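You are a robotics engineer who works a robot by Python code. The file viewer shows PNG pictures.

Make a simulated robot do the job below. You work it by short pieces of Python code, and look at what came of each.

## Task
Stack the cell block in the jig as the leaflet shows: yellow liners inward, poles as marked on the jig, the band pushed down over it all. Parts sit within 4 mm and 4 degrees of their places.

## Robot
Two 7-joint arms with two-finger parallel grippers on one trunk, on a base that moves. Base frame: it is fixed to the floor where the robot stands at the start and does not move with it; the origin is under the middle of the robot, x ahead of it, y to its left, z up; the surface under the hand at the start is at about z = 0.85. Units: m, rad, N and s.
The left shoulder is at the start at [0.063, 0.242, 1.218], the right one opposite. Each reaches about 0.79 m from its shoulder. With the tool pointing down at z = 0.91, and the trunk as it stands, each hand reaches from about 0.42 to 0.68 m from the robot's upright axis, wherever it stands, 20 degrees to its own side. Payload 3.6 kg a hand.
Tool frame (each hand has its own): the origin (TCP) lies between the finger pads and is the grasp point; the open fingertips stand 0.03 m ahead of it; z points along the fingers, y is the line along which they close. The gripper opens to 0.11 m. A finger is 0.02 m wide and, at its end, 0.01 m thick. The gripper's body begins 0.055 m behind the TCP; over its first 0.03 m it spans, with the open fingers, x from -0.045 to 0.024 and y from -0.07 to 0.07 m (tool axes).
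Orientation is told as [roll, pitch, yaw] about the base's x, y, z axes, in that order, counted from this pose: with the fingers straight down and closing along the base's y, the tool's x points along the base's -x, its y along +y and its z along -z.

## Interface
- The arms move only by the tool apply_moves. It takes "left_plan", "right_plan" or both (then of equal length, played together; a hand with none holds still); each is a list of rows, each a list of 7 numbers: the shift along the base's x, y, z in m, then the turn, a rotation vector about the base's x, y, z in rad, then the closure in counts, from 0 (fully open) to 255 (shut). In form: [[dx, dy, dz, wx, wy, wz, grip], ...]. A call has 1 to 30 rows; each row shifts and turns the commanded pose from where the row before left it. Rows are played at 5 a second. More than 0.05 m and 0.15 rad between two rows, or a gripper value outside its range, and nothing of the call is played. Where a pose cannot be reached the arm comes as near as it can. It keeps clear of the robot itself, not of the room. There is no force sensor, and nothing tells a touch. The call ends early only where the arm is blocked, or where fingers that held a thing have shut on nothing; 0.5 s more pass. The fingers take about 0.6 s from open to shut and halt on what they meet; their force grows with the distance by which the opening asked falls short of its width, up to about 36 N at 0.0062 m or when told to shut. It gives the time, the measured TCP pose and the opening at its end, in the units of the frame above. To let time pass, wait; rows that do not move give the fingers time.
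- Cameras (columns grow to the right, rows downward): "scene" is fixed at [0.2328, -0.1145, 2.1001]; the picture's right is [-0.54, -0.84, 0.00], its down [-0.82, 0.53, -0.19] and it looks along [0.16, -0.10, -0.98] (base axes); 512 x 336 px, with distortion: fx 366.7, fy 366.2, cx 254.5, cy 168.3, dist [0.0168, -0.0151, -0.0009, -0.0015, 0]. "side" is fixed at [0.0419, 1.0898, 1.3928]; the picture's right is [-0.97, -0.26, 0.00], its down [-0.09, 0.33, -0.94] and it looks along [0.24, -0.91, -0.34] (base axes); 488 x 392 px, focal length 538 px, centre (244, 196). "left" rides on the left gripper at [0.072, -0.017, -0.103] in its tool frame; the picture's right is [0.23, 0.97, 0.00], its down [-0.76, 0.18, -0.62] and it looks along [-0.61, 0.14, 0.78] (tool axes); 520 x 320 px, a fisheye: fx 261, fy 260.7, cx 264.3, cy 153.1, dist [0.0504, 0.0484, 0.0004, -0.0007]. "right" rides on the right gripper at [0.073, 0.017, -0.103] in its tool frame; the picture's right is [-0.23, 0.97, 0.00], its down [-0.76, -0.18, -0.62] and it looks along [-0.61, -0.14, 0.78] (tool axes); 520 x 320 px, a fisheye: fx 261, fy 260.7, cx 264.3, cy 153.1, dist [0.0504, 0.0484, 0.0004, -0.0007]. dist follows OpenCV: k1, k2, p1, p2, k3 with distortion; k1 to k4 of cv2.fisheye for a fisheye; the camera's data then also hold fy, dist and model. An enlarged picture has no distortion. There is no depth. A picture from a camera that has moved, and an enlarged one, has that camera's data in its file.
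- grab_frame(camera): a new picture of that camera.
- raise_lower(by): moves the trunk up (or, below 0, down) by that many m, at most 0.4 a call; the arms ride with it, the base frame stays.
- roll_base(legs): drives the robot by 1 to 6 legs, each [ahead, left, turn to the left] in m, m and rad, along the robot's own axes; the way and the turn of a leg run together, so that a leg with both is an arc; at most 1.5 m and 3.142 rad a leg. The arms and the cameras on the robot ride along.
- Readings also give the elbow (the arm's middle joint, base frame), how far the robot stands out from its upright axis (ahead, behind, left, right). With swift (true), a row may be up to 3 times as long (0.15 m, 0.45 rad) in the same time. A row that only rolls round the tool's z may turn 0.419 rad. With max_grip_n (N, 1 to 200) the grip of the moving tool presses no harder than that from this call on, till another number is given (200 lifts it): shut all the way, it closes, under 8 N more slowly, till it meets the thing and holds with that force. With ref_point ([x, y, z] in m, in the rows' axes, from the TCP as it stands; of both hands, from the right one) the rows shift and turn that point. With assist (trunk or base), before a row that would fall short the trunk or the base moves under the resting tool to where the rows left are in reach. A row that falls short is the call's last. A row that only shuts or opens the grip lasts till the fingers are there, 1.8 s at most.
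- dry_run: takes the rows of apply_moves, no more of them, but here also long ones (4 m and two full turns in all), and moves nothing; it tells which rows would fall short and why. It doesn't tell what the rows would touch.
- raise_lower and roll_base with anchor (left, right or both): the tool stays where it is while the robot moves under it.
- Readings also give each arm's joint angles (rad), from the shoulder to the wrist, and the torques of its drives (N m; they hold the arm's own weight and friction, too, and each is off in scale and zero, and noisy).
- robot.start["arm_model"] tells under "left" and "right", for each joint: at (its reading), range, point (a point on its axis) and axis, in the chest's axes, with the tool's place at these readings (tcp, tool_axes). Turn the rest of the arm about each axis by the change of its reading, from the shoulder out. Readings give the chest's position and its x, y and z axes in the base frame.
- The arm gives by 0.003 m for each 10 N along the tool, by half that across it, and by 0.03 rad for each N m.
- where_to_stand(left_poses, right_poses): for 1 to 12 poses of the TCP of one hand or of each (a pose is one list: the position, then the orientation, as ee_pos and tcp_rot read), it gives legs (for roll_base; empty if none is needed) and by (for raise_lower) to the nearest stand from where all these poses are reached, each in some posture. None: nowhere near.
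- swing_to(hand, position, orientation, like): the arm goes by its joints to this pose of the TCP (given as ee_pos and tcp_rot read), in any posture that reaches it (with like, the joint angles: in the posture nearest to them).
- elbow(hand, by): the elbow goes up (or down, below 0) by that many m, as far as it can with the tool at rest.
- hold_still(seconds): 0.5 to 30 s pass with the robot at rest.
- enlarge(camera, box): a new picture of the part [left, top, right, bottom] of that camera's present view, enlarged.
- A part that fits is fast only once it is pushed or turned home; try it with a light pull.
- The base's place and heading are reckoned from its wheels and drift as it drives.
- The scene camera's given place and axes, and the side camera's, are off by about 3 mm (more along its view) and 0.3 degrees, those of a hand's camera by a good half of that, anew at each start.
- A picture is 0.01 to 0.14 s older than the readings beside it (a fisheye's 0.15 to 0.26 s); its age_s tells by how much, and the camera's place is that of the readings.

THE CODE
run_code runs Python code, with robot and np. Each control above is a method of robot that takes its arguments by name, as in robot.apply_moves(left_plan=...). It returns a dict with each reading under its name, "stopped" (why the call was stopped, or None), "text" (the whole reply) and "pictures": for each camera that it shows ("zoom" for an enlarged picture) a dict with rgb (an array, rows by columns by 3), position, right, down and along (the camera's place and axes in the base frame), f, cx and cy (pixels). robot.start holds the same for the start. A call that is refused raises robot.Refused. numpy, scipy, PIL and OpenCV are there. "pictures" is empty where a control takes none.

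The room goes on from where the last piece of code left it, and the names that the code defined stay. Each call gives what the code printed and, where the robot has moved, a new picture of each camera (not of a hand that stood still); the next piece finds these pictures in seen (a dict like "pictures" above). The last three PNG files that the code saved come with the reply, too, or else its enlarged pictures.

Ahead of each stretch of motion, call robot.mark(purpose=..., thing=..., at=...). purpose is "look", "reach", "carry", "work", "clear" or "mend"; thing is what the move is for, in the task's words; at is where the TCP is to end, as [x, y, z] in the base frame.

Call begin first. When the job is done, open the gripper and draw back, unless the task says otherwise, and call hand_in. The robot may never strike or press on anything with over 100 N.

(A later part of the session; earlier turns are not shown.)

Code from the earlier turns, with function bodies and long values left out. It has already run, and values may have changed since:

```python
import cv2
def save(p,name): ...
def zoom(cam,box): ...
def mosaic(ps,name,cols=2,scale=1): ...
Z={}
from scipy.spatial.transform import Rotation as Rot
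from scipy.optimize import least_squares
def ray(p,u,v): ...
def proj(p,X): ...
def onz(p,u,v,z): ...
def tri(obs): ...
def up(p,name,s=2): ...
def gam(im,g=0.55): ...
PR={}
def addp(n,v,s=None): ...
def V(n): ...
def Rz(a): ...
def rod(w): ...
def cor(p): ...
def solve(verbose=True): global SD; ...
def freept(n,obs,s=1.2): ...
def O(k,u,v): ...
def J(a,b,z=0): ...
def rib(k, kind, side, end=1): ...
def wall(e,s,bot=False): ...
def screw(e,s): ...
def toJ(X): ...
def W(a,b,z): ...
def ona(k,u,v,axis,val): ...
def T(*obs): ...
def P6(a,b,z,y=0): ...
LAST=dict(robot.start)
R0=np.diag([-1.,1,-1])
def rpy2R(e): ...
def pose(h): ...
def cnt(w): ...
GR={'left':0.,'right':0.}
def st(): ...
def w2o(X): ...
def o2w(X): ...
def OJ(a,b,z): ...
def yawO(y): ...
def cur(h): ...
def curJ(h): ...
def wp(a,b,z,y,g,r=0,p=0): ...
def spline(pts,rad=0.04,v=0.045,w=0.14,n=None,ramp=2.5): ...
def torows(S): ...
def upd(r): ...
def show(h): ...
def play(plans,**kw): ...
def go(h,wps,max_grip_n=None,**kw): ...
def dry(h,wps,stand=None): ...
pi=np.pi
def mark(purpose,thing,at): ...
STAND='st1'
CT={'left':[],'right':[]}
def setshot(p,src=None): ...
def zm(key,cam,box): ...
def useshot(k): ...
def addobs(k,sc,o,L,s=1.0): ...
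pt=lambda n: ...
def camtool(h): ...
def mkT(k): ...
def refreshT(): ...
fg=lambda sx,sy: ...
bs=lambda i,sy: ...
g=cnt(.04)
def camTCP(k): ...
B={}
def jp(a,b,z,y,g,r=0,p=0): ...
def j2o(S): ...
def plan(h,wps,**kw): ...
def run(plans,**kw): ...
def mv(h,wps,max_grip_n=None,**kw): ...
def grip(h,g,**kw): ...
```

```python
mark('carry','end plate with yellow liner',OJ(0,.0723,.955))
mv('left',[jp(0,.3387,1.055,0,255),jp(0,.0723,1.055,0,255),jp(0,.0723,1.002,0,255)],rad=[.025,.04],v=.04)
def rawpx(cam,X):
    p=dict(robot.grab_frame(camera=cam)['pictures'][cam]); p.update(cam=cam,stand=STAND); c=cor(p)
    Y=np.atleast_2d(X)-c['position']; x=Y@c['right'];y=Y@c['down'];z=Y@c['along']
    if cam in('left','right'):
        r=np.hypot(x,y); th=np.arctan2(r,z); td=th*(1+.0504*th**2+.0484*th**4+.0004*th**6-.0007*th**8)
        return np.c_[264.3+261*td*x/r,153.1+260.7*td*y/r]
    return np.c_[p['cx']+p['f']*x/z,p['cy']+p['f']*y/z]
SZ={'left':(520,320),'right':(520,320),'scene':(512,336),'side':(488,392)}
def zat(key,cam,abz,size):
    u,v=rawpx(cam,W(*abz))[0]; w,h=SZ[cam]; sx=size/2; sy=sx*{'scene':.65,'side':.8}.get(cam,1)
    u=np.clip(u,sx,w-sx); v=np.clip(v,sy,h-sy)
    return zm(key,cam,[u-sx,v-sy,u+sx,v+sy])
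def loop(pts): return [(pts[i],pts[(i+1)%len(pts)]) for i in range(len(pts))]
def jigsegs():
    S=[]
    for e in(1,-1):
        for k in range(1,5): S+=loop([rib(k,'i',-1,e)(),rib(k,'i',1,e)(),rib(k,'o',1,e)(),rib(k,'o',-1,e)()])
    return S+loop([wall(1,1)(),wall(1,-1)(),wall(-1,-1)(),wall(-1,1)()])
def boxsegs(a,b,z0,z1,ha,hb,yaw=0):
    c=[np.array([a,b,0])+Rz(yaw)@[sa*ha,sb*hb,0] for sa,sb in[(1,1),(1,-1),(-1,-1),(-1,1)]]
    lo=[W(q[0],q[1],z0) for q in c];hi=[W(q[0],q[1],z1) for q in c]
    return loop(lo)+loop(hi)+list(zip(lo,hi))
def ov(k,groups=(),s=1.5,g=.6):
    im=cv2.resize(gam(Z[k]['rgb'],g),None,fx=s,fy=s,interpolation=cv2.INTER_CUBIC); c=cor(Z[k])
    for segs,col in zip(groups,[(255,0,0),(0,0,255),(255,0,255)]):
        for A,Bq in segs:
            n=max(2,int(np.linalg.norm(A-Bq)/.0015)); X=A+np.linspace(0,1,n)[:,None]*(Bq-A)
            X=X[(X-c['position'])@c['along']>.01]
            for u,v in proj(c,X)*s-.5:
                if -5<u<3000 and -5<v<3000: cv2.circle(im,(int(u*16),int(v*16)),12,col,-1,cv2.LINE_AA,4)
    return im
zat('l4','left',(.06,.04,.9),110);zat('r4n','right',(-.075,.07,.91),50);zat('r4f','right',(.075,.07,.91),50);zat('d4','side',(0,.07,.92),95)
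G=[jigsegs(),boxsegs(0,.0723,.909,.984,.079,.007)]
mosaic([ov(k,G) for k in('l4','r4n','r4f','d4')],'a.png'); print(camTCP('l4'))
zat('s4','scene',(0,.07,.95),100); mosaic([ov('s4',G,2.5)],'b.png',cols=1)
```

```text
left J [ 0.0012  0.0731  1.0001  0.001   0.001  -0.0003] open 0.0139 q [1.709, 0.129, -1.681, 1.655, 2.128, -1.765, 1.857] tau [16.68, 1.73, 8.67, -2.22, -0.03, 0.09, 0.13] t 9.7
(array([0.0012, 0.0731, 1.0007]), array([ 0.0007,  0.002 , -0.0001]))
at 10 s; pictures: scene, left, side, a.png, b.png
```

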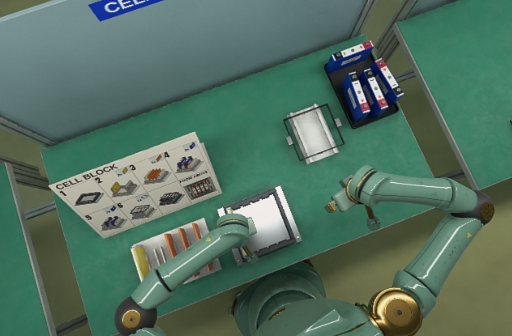

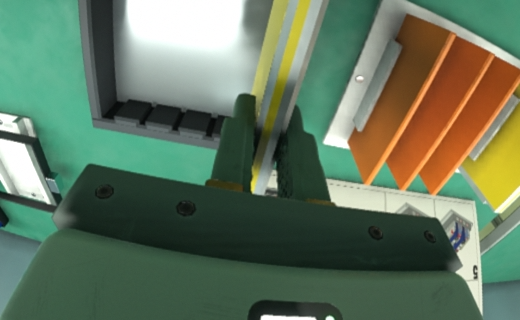

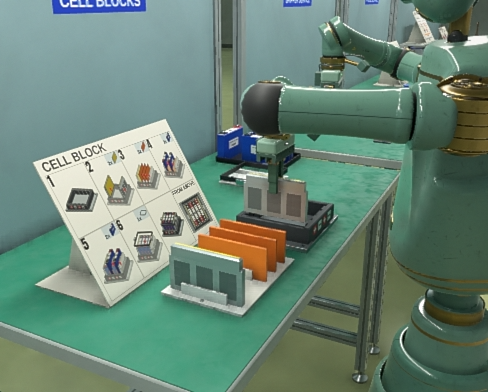

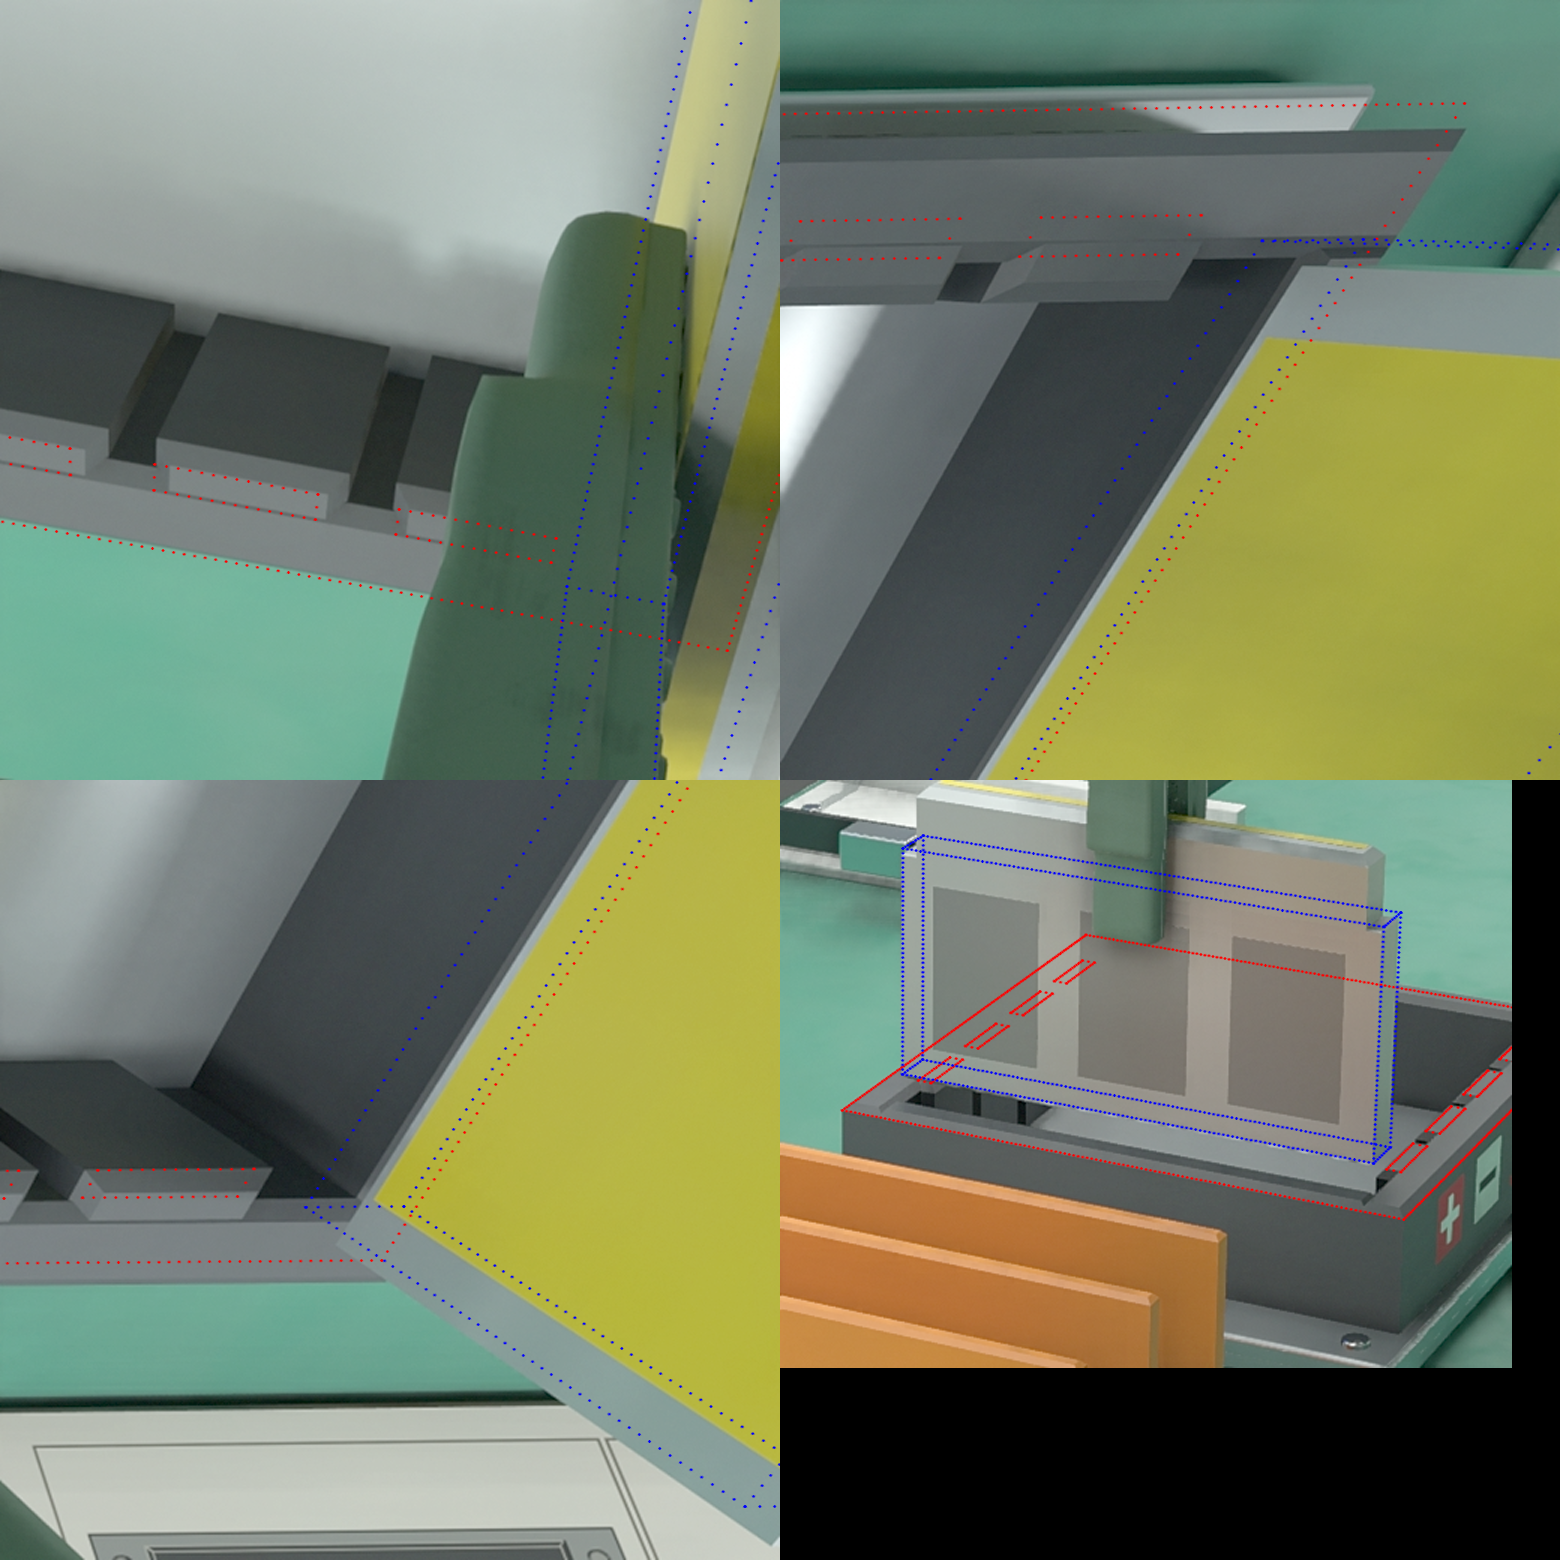

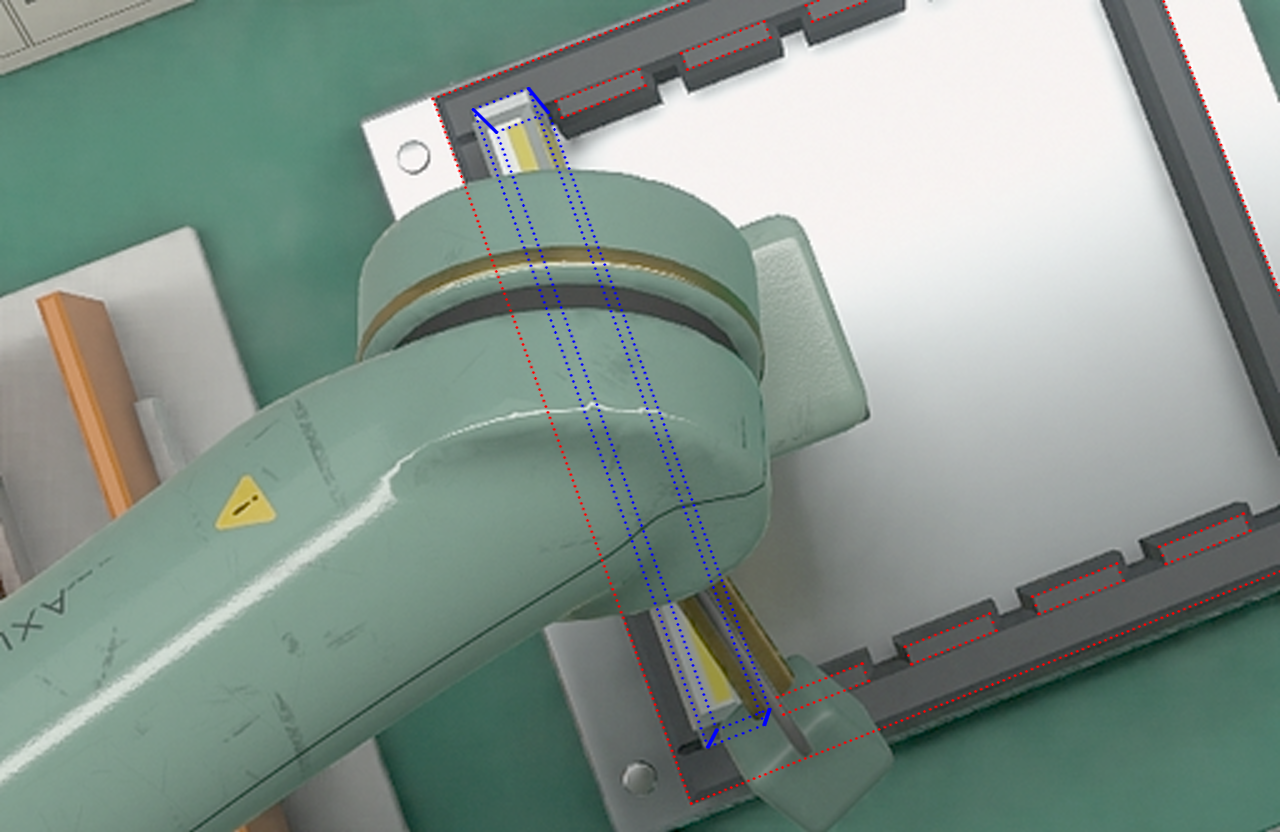

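```python
def regshot(keys_obs):
    # fit only this shot's pose correction to known points
    k0=keys_obs[0][0]; n=Z[k0]['shot']; addp(n,np.zeros(6),[.001]*3+[.0025]*3)
    def res(x):
        PR[n][0]=x.copy(); return np.concatenate([proj(cor(Z[k]),fn())-[u,v] for k,u,v,fn in keys_obs]+[x/PR[n][2]])
    S=least_squares(res,np.zeros(6),x_scale=1e-3); r=res(S.x); print(n,S.x,'rms',np.sqrt((r[:-6]**2).mean()))
def Q(k,i,u,v,fn=None,w=780,h=780,s=1.5):
    t=(k,(u-(i%2)*w)/s,(v-(i//2)*h)/s); return t if fn is None else t+(fn,)
regshot([Q('l4',0,174,305,rib(3,'f',1)),Q('l4',0,219,313,rib(2,'f',-1)),Q('l4',0,389,347,rib(2,'f',1)),Q('l4',0,432,356,rib(1,'f',-1)),Q('l4',0,108,428,rib(3,'b',1)),Q('l4',0,157,437,rib(2,'b',-1)),Q('l4',0,349,474,rib(2,'b',1)),Q('l4',0,396,483,rib(1,'b',-1))])
print(camTCP('l4'))
regshot([Q('r4n',1,1466,128,wall(-1,1)),Q('r4n',1,1202,241,rib(1,'o',1,-1)),Q('r4n',1,1042,245,rib(1,'o',-1,-1)),Q('r4n',1,962,246,rib(2,'o',1,-1)),Q('r4f',2,272,1168,rib(1,'b',1)),Q('r4f',2,84,1171,rib(1,'b',-1)),Q('r4f',2,244,1218,rib(1,'o',1)),Q('r4f',2,91,1220,rib(1,'o',-1)),Q('r4f',2,111,1060,rib(1,'f',1))])
print(ona(*Q('r4n',1,1302,266),1,.0653),ona(*Q('r4f',2,336,1243),1,.0653), ona(*Q('r4f',2,190,1087),2,.8617))
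print(ona('s4',476/2.5,111/2.5,2,.983),ona('s4',529/2.5,91/2.5,2,.983))
print(V('jig'),[ (n,round(V(n),4)) for n in ('P','hb','H','Ar','Ao','Bw')])
```

```text
sh_left_9.7 [-0.0012 -0.0008  0.0018 -0.0023 -0.0002 -0.0007] rms 0.7161703893362021
(array([0.0002, 0.0721, 1.0025]), array([-0.0016,  0.0014, -0.0008]))
sh_right_9.7 [-0.0027 -0.0006 -0.0009 -0.0003  0.002  -0.0002] rms 1.0585903384886646
[-0.0793  0.0653  0.9143] [0.0785 0.0653 0.9138] [0.0791 0.0792 0.8617]
[0.0786 0.0789 0.983 ] [0.0785 0.0655 0.983 ]
[ 0.2586 -0.1461  0.9004 -0.2102] [('P', np.float64(0.0343)), ('hb', np.float64(0.0137)), ('H', np.float64(0.0389)), ('Ar', np.float64(0.0748)), ('Ao', np.float64(0.0818)), ('Bw', np.float64(0.092))]
at 10 s; pictures: none, as the robot has not moved
```

```python
mv('left',[jp(0.0002,.0723,.9548,0,255)],v=.012)
zat('d5','side',(0,.07,.92),95); zat('s5','scene',(0,.07,.95),100)
G=[jigsegs(),boxsegs(0,.0723,.8615,.937,.079,.007)]
mosaic([ov(k,G,2) for k in('d5','s5')],'a.png',cols=1)
```

```text
left J [ 0.0012  0.0732  0.9538 -0.001  -0.001  -0.0003] open 0.0139 q [1.614, 0.124, -1.717, 1.632, 2.005, -1.703, 1.827] tau [15.81, 1.24, 8.74, -1.32, -0.01, -0.1, 0.11] t 11.5
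at 12 s; pictures: scene, left, side, a.png
```

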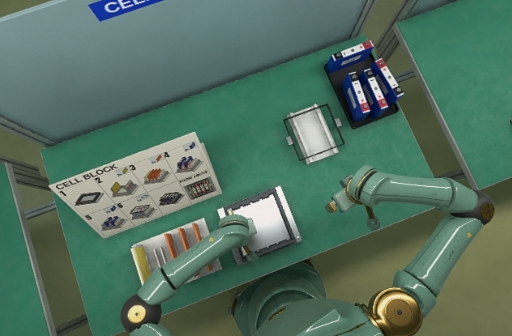

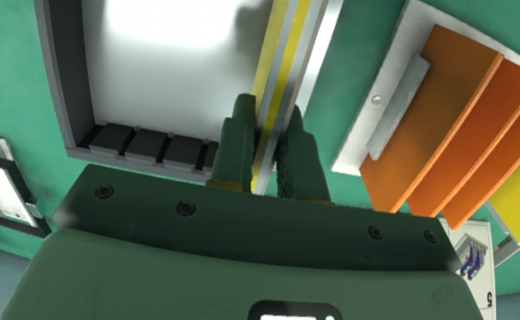

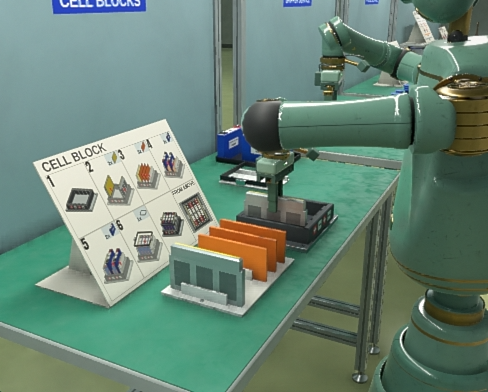

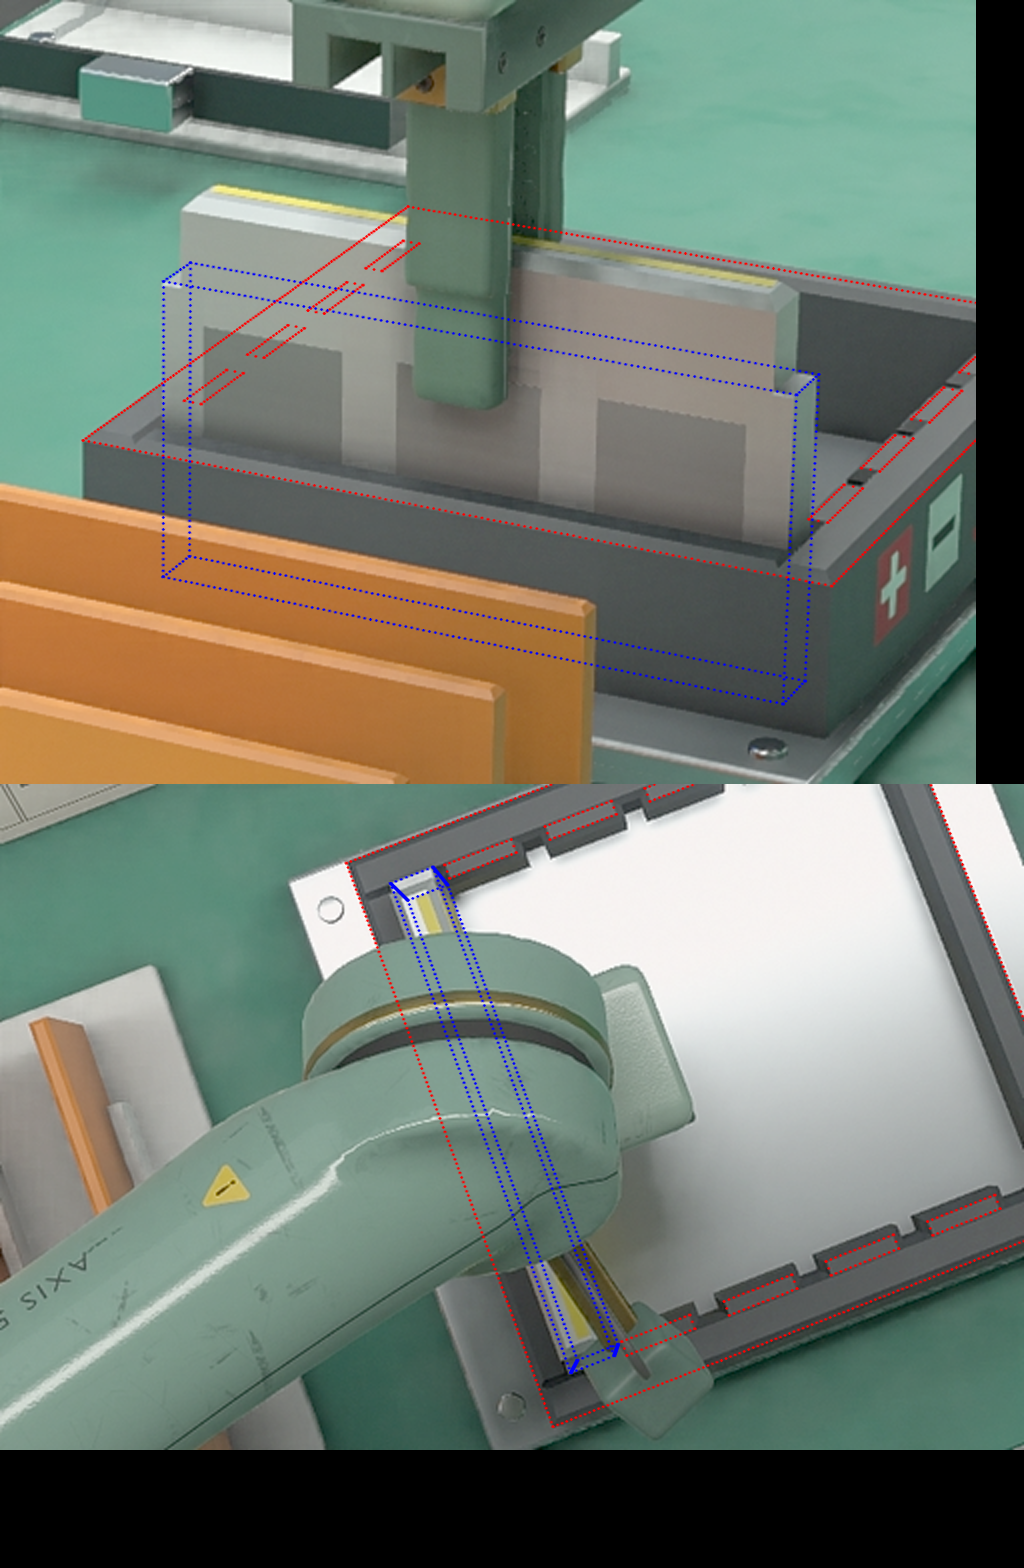

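```python
mark('clear','end plate with yellow liner',OJ(0,.0723,.955))
g=cnt(.034); grip('left',g)
mark('reach','second end plate with yellow liner',OJ(0,.3906,.95))
mv('left',[jp(0,.0723,1.025,0,g),jp(0,.3906,1.025,0,g),jp(0,.3906,.95,0,g)],rad=.03)
zat('d6','side',(0,.07,.92),95); zat('s6','scene',(0,.07,.95),100)
r=grip('left',255)
assert .011<LAST['left_opening']<.016
mark('carry','second end plate with yellow liner',OJ(0,-.0723,.955))
S=plan('left',[jp(0,.3906,1.055,0,255),jp(0,.36,1.085,0,255),jp(0,-.045,1.085,-pi,255),jp(0,-.0723,1.06,-pi,255),jp(0,-.0723,1.002,-pi,255)],rad=.02,v=.04,w=.145)
print(len(S)); print(dry('left',j2o(S[1::2]))['text'])
run({'left':S})
G=[jigsegs(),boxsegs(0,-.0723,.909,.984,.079,.007),boxsegs(0,.0723,.8615,.937,.079,.007)]
zat('d7','side',(0,-.07,.95),95); zat('s7','scene',(0,-.07,.95),100)
mosaic([ov(k,G,2.2) for k in('d7','s7')],'a.png',cols=1)
mosaic([ov(k,G[::2],2) for k in('d6','s6')],'b.png',cols=1)
```

```text
left J [ 0.0014  0.0735  0.9542 -0.001   0.001  -0.0003] open 0.034 q [1.616, 0.124, -1.717, 1.63, 2.007, -1.703, 1.826] tau [13.66, 0.26, 7.26, -1.67, 0.04, 0.02, 0.09] t 12.4
left J [ 0.001   0.3934  0.9484 -0.001   0.002   0.0027] open 0.034 q [1.504, 0.922, -1.567, 1.738, 1.974, -1.742, 1.152] tau [13.61, 2.09, 6.95, -0.93, 0.0, 0.09, 0.14] t 15.1
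left J [ 0.0004  0.3918  0.9507 -0.008  -0.005  -0.0003] open 0.0139 q [1.501, 0.925, -1.562, 1.745, 1.969, -1.731, 1.147] tau [13.03, 4.01, 7.39, -1.83, -0.48, -0.33, 0.05] t 15.7
31
every row is in reach
left J [ 0.002  -0.0705  1.0019 -0.004  -0.004  -3.1365] open 0.0139 q [1.384, -0.354, -1.306, 1.208, 1.979, -2.269, -1.052] tau [14.2, -2.8, 7.27, 1.18, -0.08, 0.16, 0.02] t 22.2
at 22 s; pictures: scene, left, side, a.png, b.png
```

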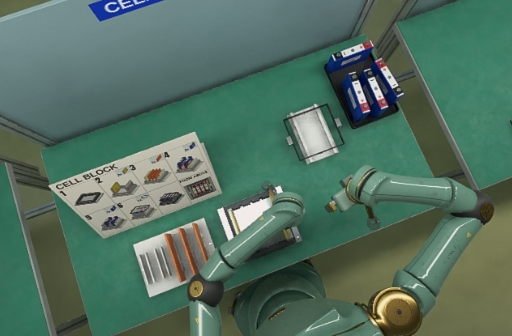

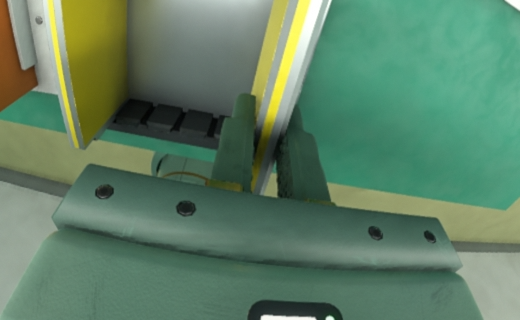

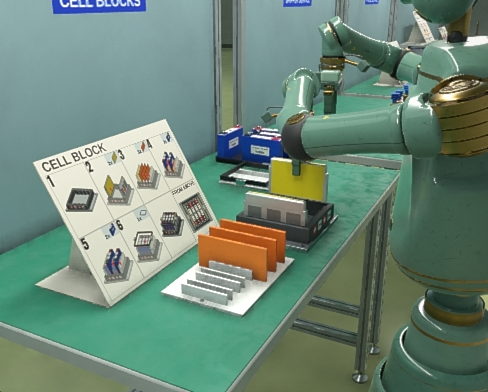

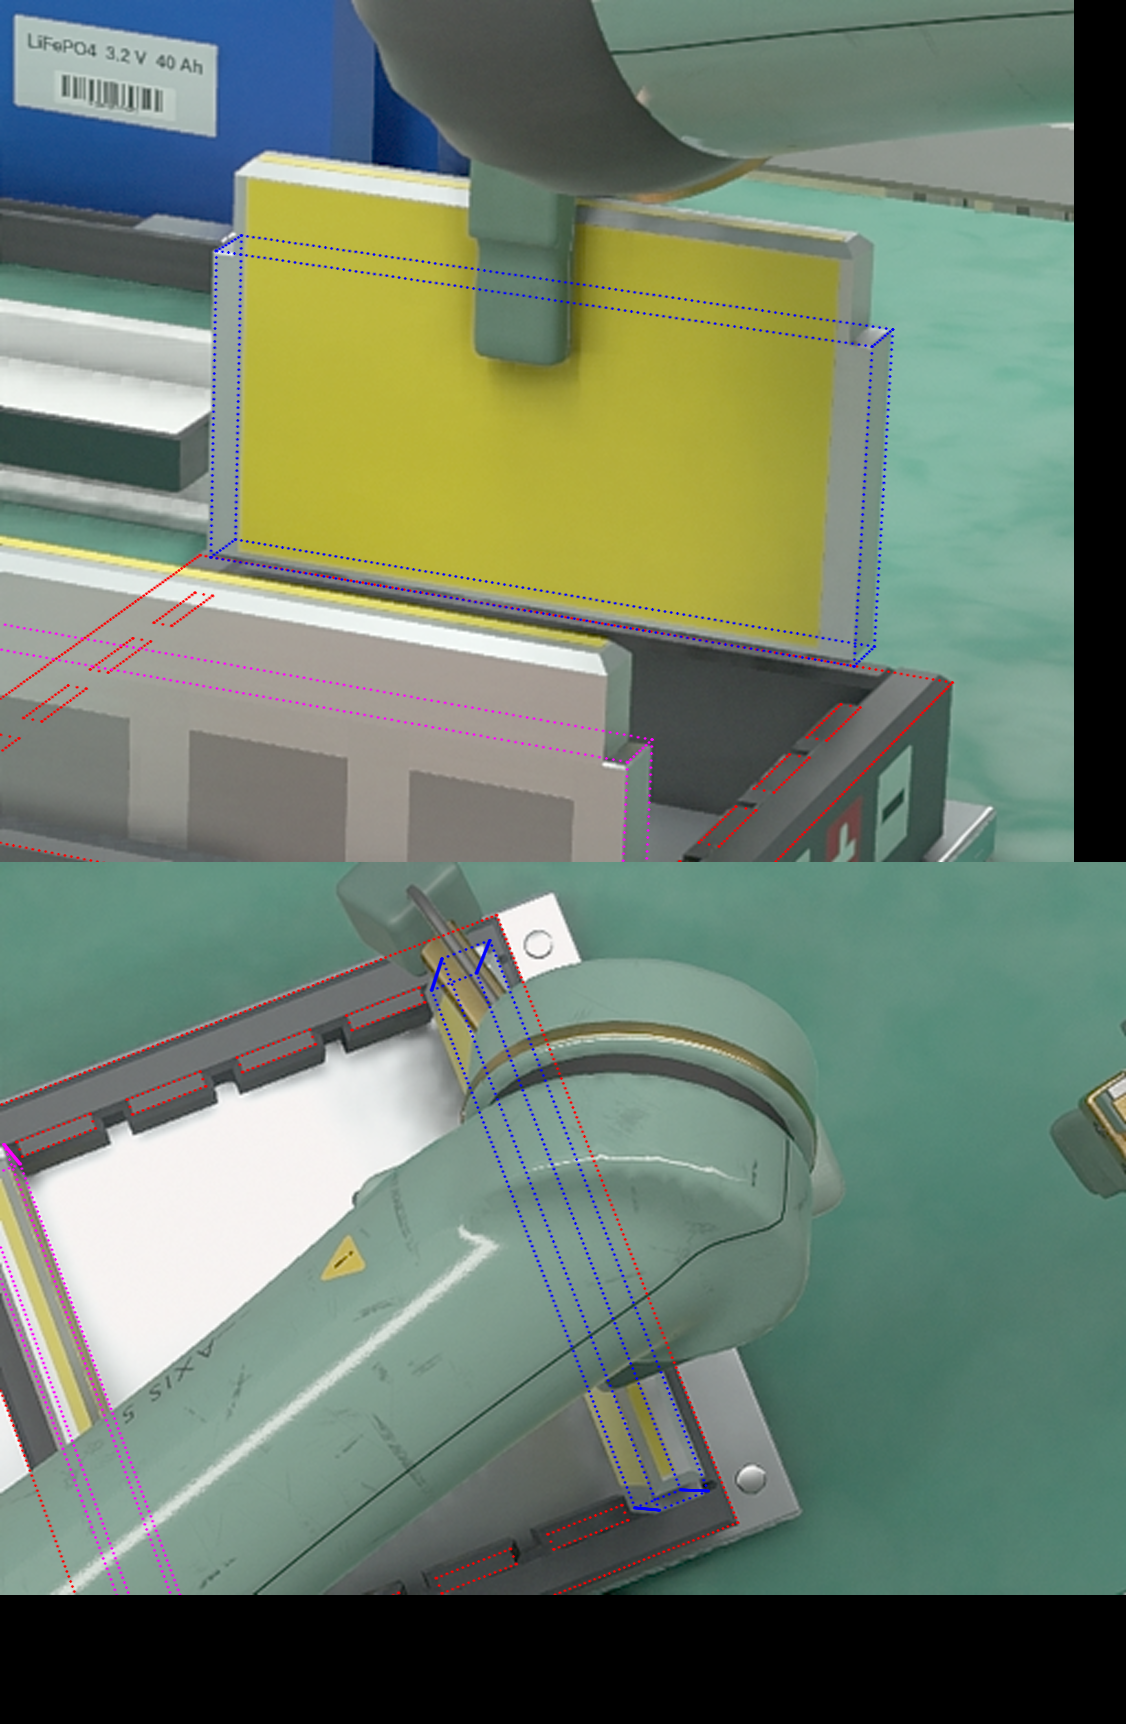

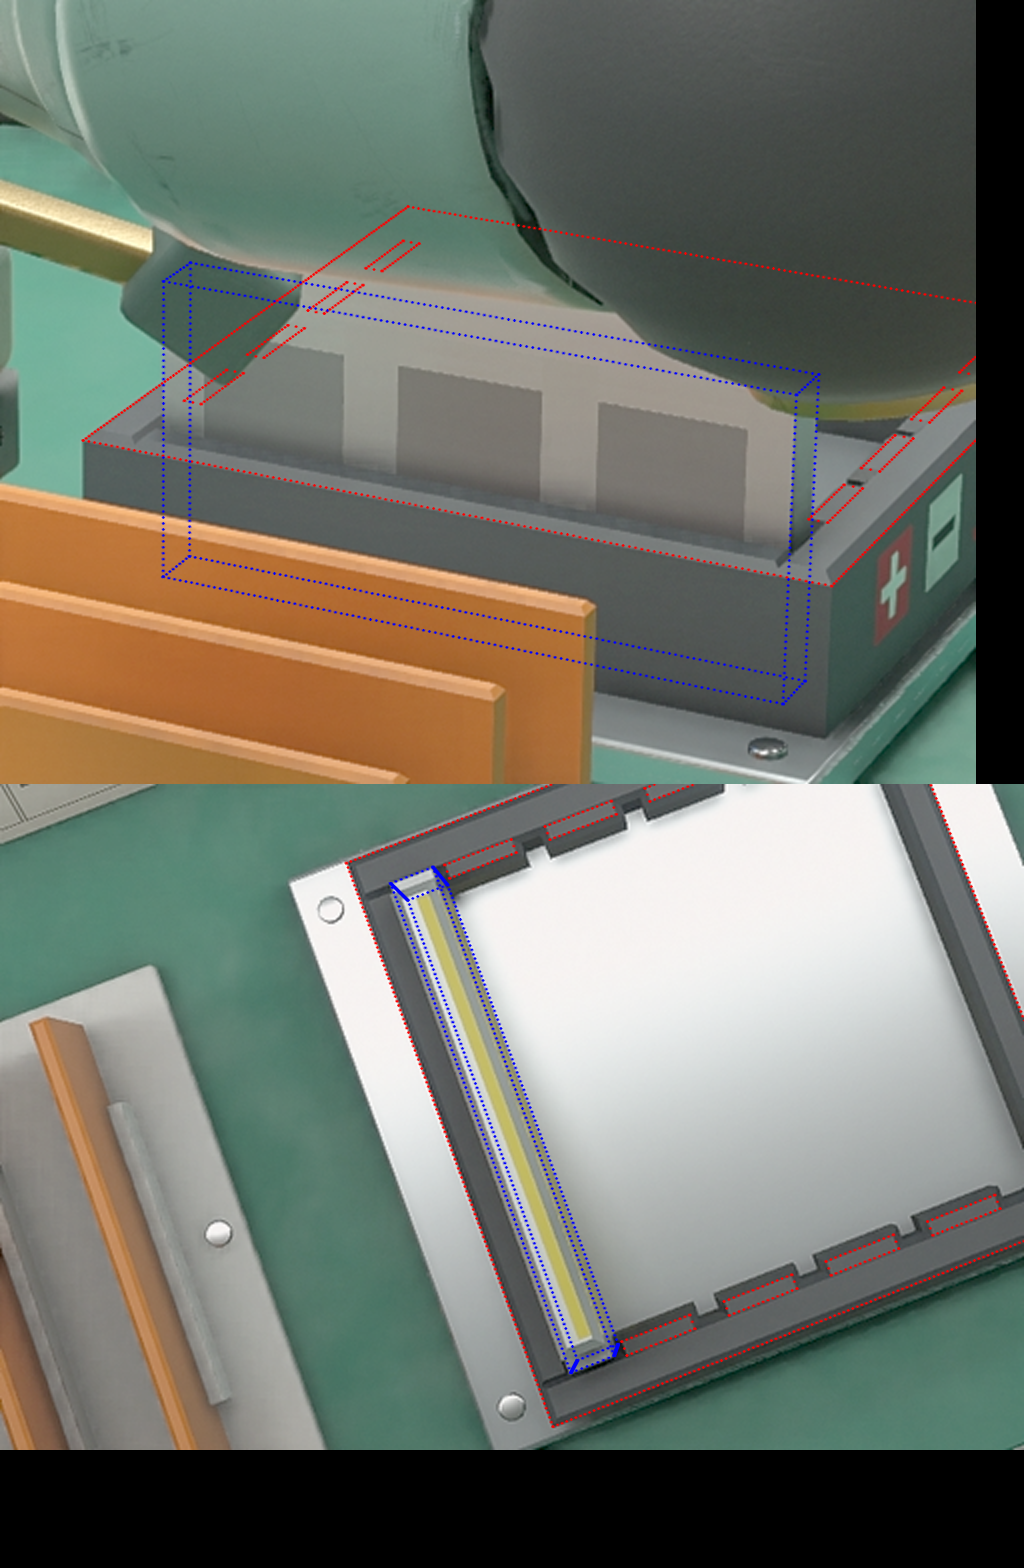

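```python
B['left'][1]+=.0008; B['left'][0]+=.0002
mv('left',[jp(0,-.0723,.994,-pi,255),jp(0,-.0723,.9535,-pi,255)],v=.012,rad=.003)
zat('d8','side',(0,-.02,.92),105); zat('s8','scene',(0,-.07,.95),100)
G=[jigsegs(),boxsegs(0,-.0723,.8615,.9365,.079,.007),boxsegs(0,.0723,.8615,.9365,.079,.007)]
mosaic([ov(k,G,2) for k in('d8','s8')],'a.png',cols=1)
```

```text
left J [ 0.0009 -0.0718  0.9539 -0.002  -0.002  -3.1385] open 0.0139 q [1.271, -0.353, -1.335, 1.175, 1.815, -2.176, -1.154] tau [13.89, -4.46, 5.88, 1.81, -0.03, 0.13, 0.13] t 23.7
at 24 s; pictures: scene, left, side, a.png
```

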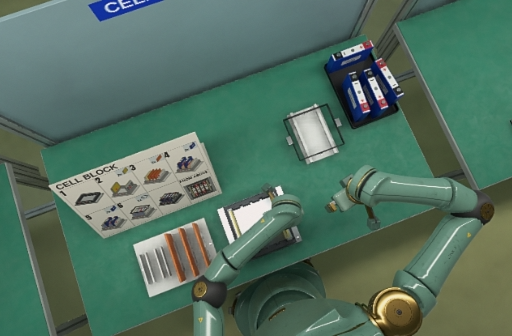

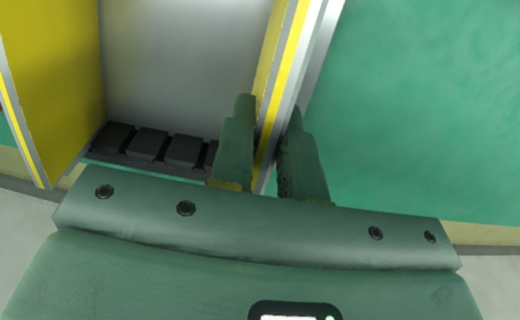

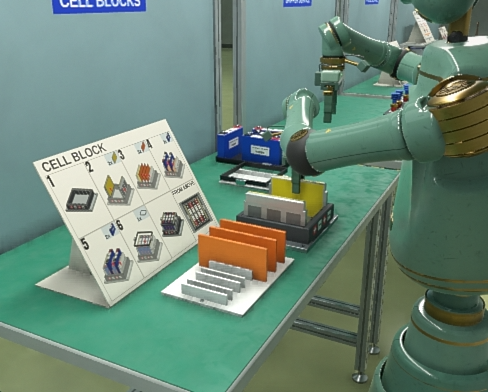

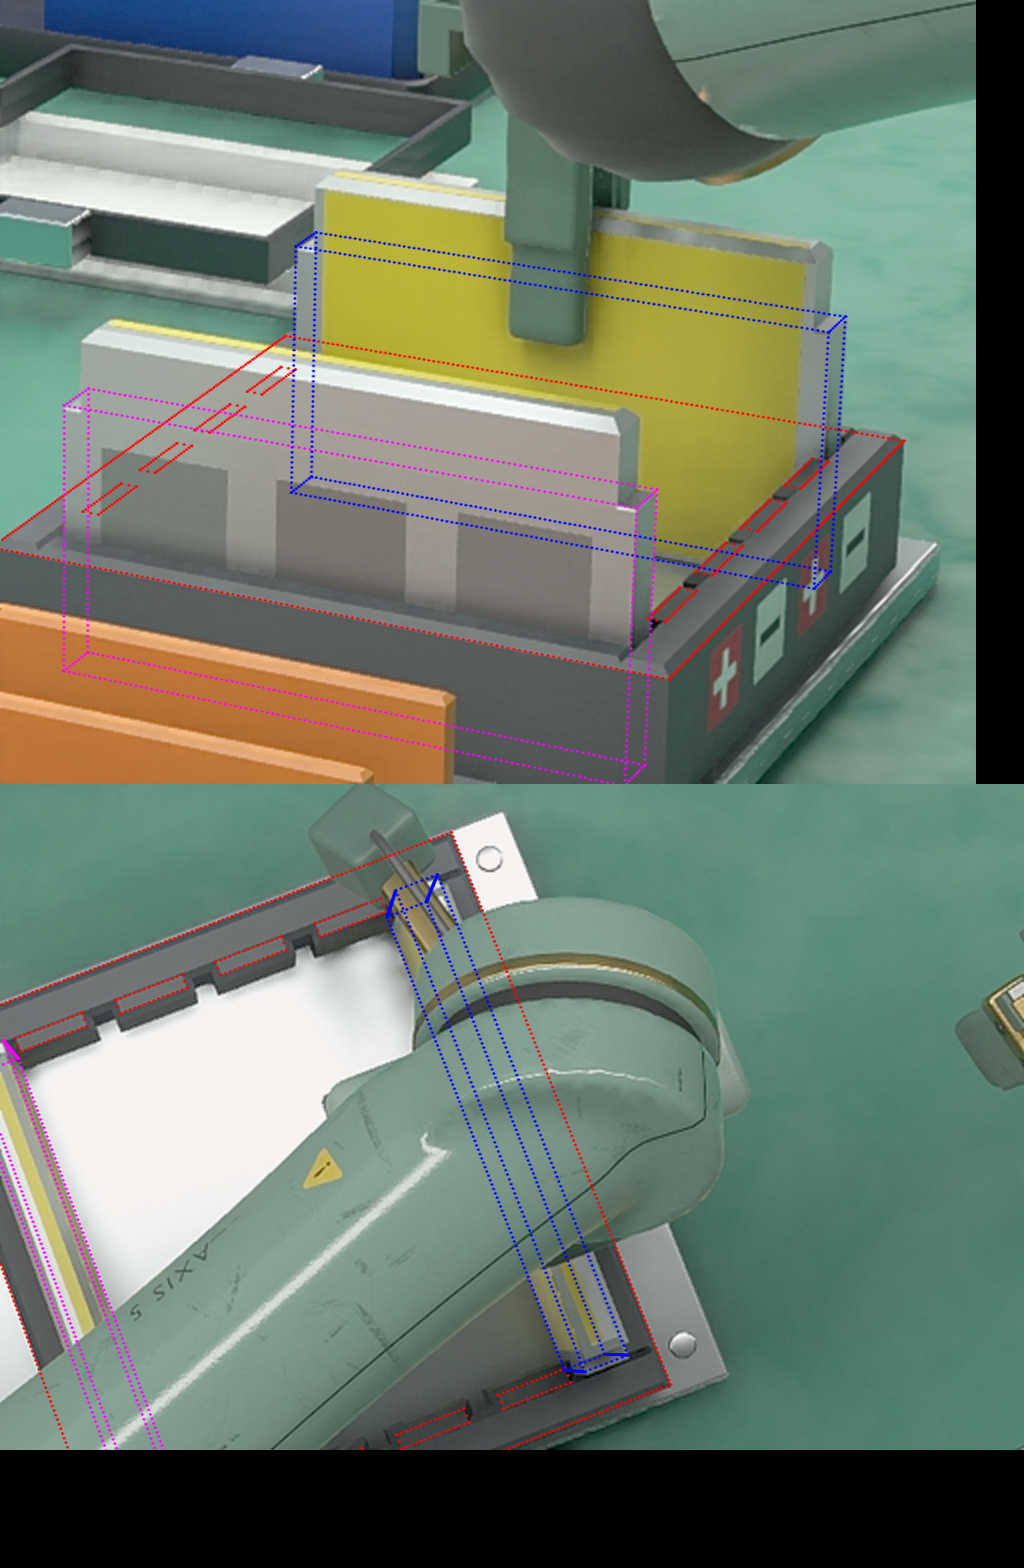

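```python
mark('clear','second end plate with yellow liner',OJ(0,-.0723,.9535))
g=cnt(.03); grip('left',g)
def fetch_sep(b0,b1,g=cnt(.026)):
    mark('reach','orange separator',OJ(0,b0,.934))
    b=B['left'][1]
    mv('left',[jp(0,b,1.025,-pi,GR['left']),jp(0,b0,1.025,-pi,g),jp(0,b0,.934,-pi,g)],rad=[.025,.04])
    grip('left',255); assert .003<LAST['left_opening']<.008
    mark('carry','orange separator',OJ(0,b1,.9375))
    mv('left',[jp(0,b0,1.058,-pi,255),jp(0,b1,1.058,-pi,255),jp(0,b1,.984,-pi,255)],rad=[.06,.02],v=.04)
    G=[jigsegs(),boxsegs(0,b1,.9075,.982,.079,.003)]
    zat('d9','side',(0,b1,.95),95); zat('s9','scene',(0,b1,.95),100); zat('l9','left',(-.06,b1,.9),130)
    mosaic([ov(k,G,2.2) for k in('d9','s9')],'a.png',cols=1); mosaic([ov('l9',G,2)],'b.png',cols=1)
fetch_sep(.1955,-.0343)
```

```text
left J [ 0.0018 -0.0719  0.9532 -0.002  -0.002  -3.1385] open 0.03 q [1.269, -0.354, -1.335, 1.171, 1.812, -2.173, -1.159] tau [12.17, -4.33, 5.51, 0.87, -0.05, 0.11, 0.06] t 24.4
left J [-0.0015  0.1947  0.9359  0.002  -0.004  -3.1395] open 0.0268 q [1.103, 0.41, -1.136, 1.794, 1.93, -2.323, -1.295] tau [13.3, 0.62, 6.57, 0.68, -0.04, 0.17, 0.08] t 27.2
left J [ 0.0009  0.1956  0.9348  0.     -0.004  -3.1395] open 0.0054 q [1.101, 0.408, -1.134, 1.791, 1.927, -2.323, -1.299] tau [13.97, 0.65, 6.18, 1.52, 0.04, 0.13, 0.08] t 27.7
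left J [ 0.0009 -0.0349  0.9831  0.002  -0.004  -3.1405] open 0.0054 q [1.347, -0.229, -1.333, 1.339, 1.969, -2.239, -1.065] tau [13.01, -1.89, 6.18, 0.67, -0.08, 0.14, 0.13] t 30.7
at 31 s; pictures: scene, left, side, a.png, b.png
```

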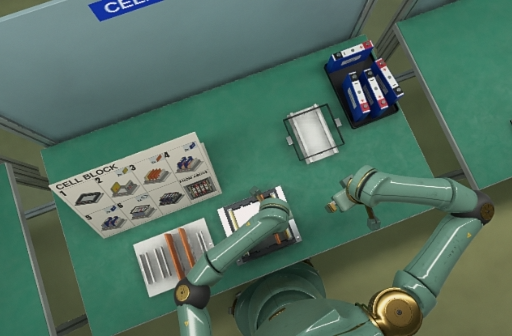

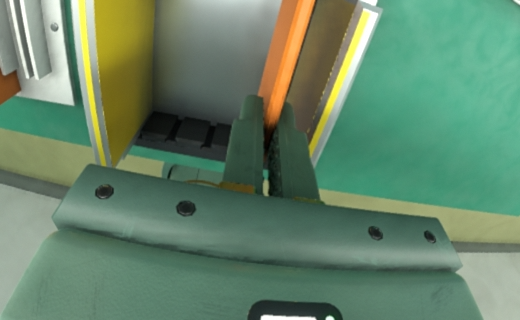

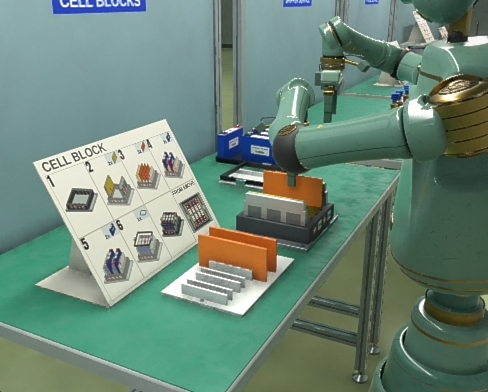

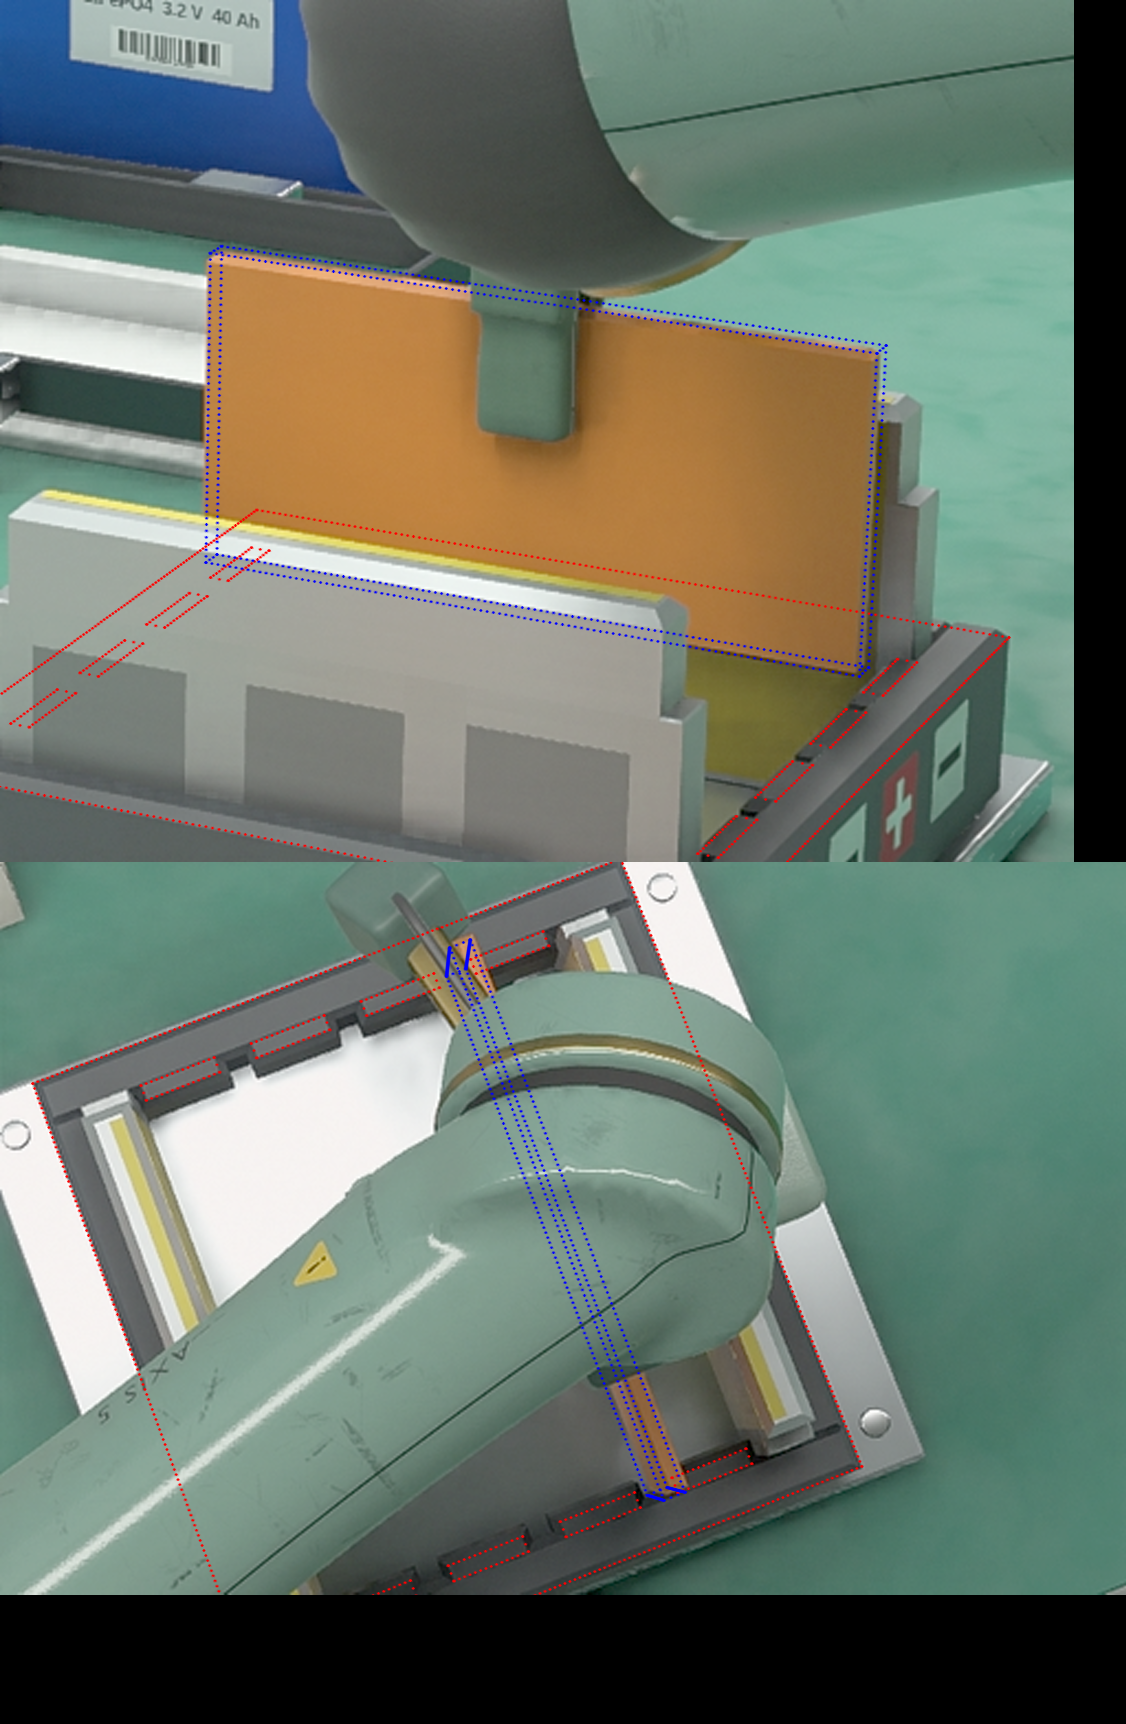

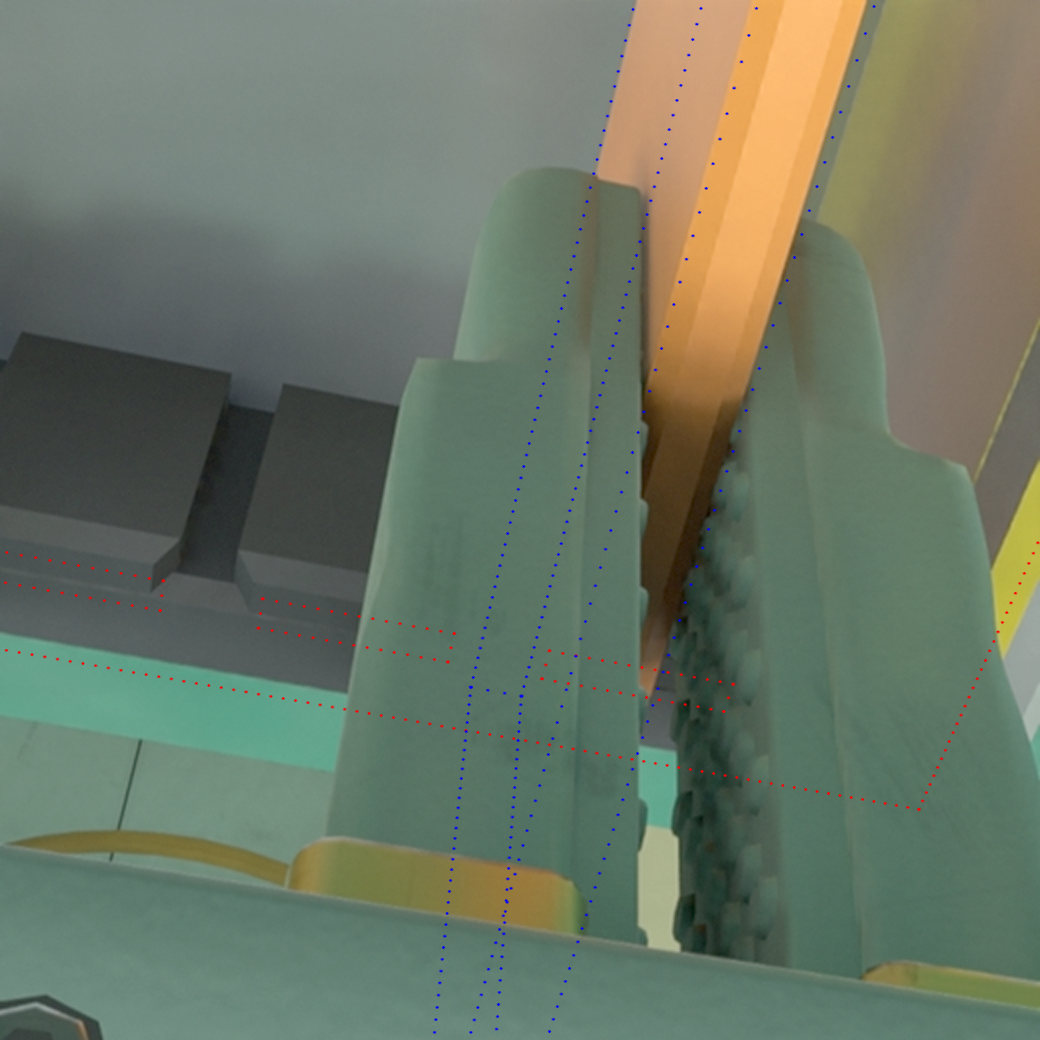

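```python
def seat_sep(b1,da,db):
    B['left'][0]+=da; B['left'][1]+=db
    mv('left',[jp(0,b1,.979,-pi,255),jp(0,b1,.9372,-pi,255)],v=.012,rad=.002)
    zat('d10','side',(0,0,.92),100); zat('s10','scene',(0,0,.95),100)
    G=[jigsegs(),boxsegs(0,b1,.8612,.9355,.079,.003)]
    mosaic([ov(k,G,2) for k in('d10','s10')],'c.png',cols=1)
seat_sep(-.0343,.0005,-.0005)
```

```text
left J [ 0.0003 -0.0332  0.9382  0.002  -0.004  -3.1405] open 0.0054 q [1.243, -0.22, -1.356, 1.314, 1.82, -2.166, -1.152] tau [13.22, -2.79, 5.35, 1.08, -0.26, 0.11, 0.14] t 32.2
at 32 s; pictures: scene, left, side, c.png
```

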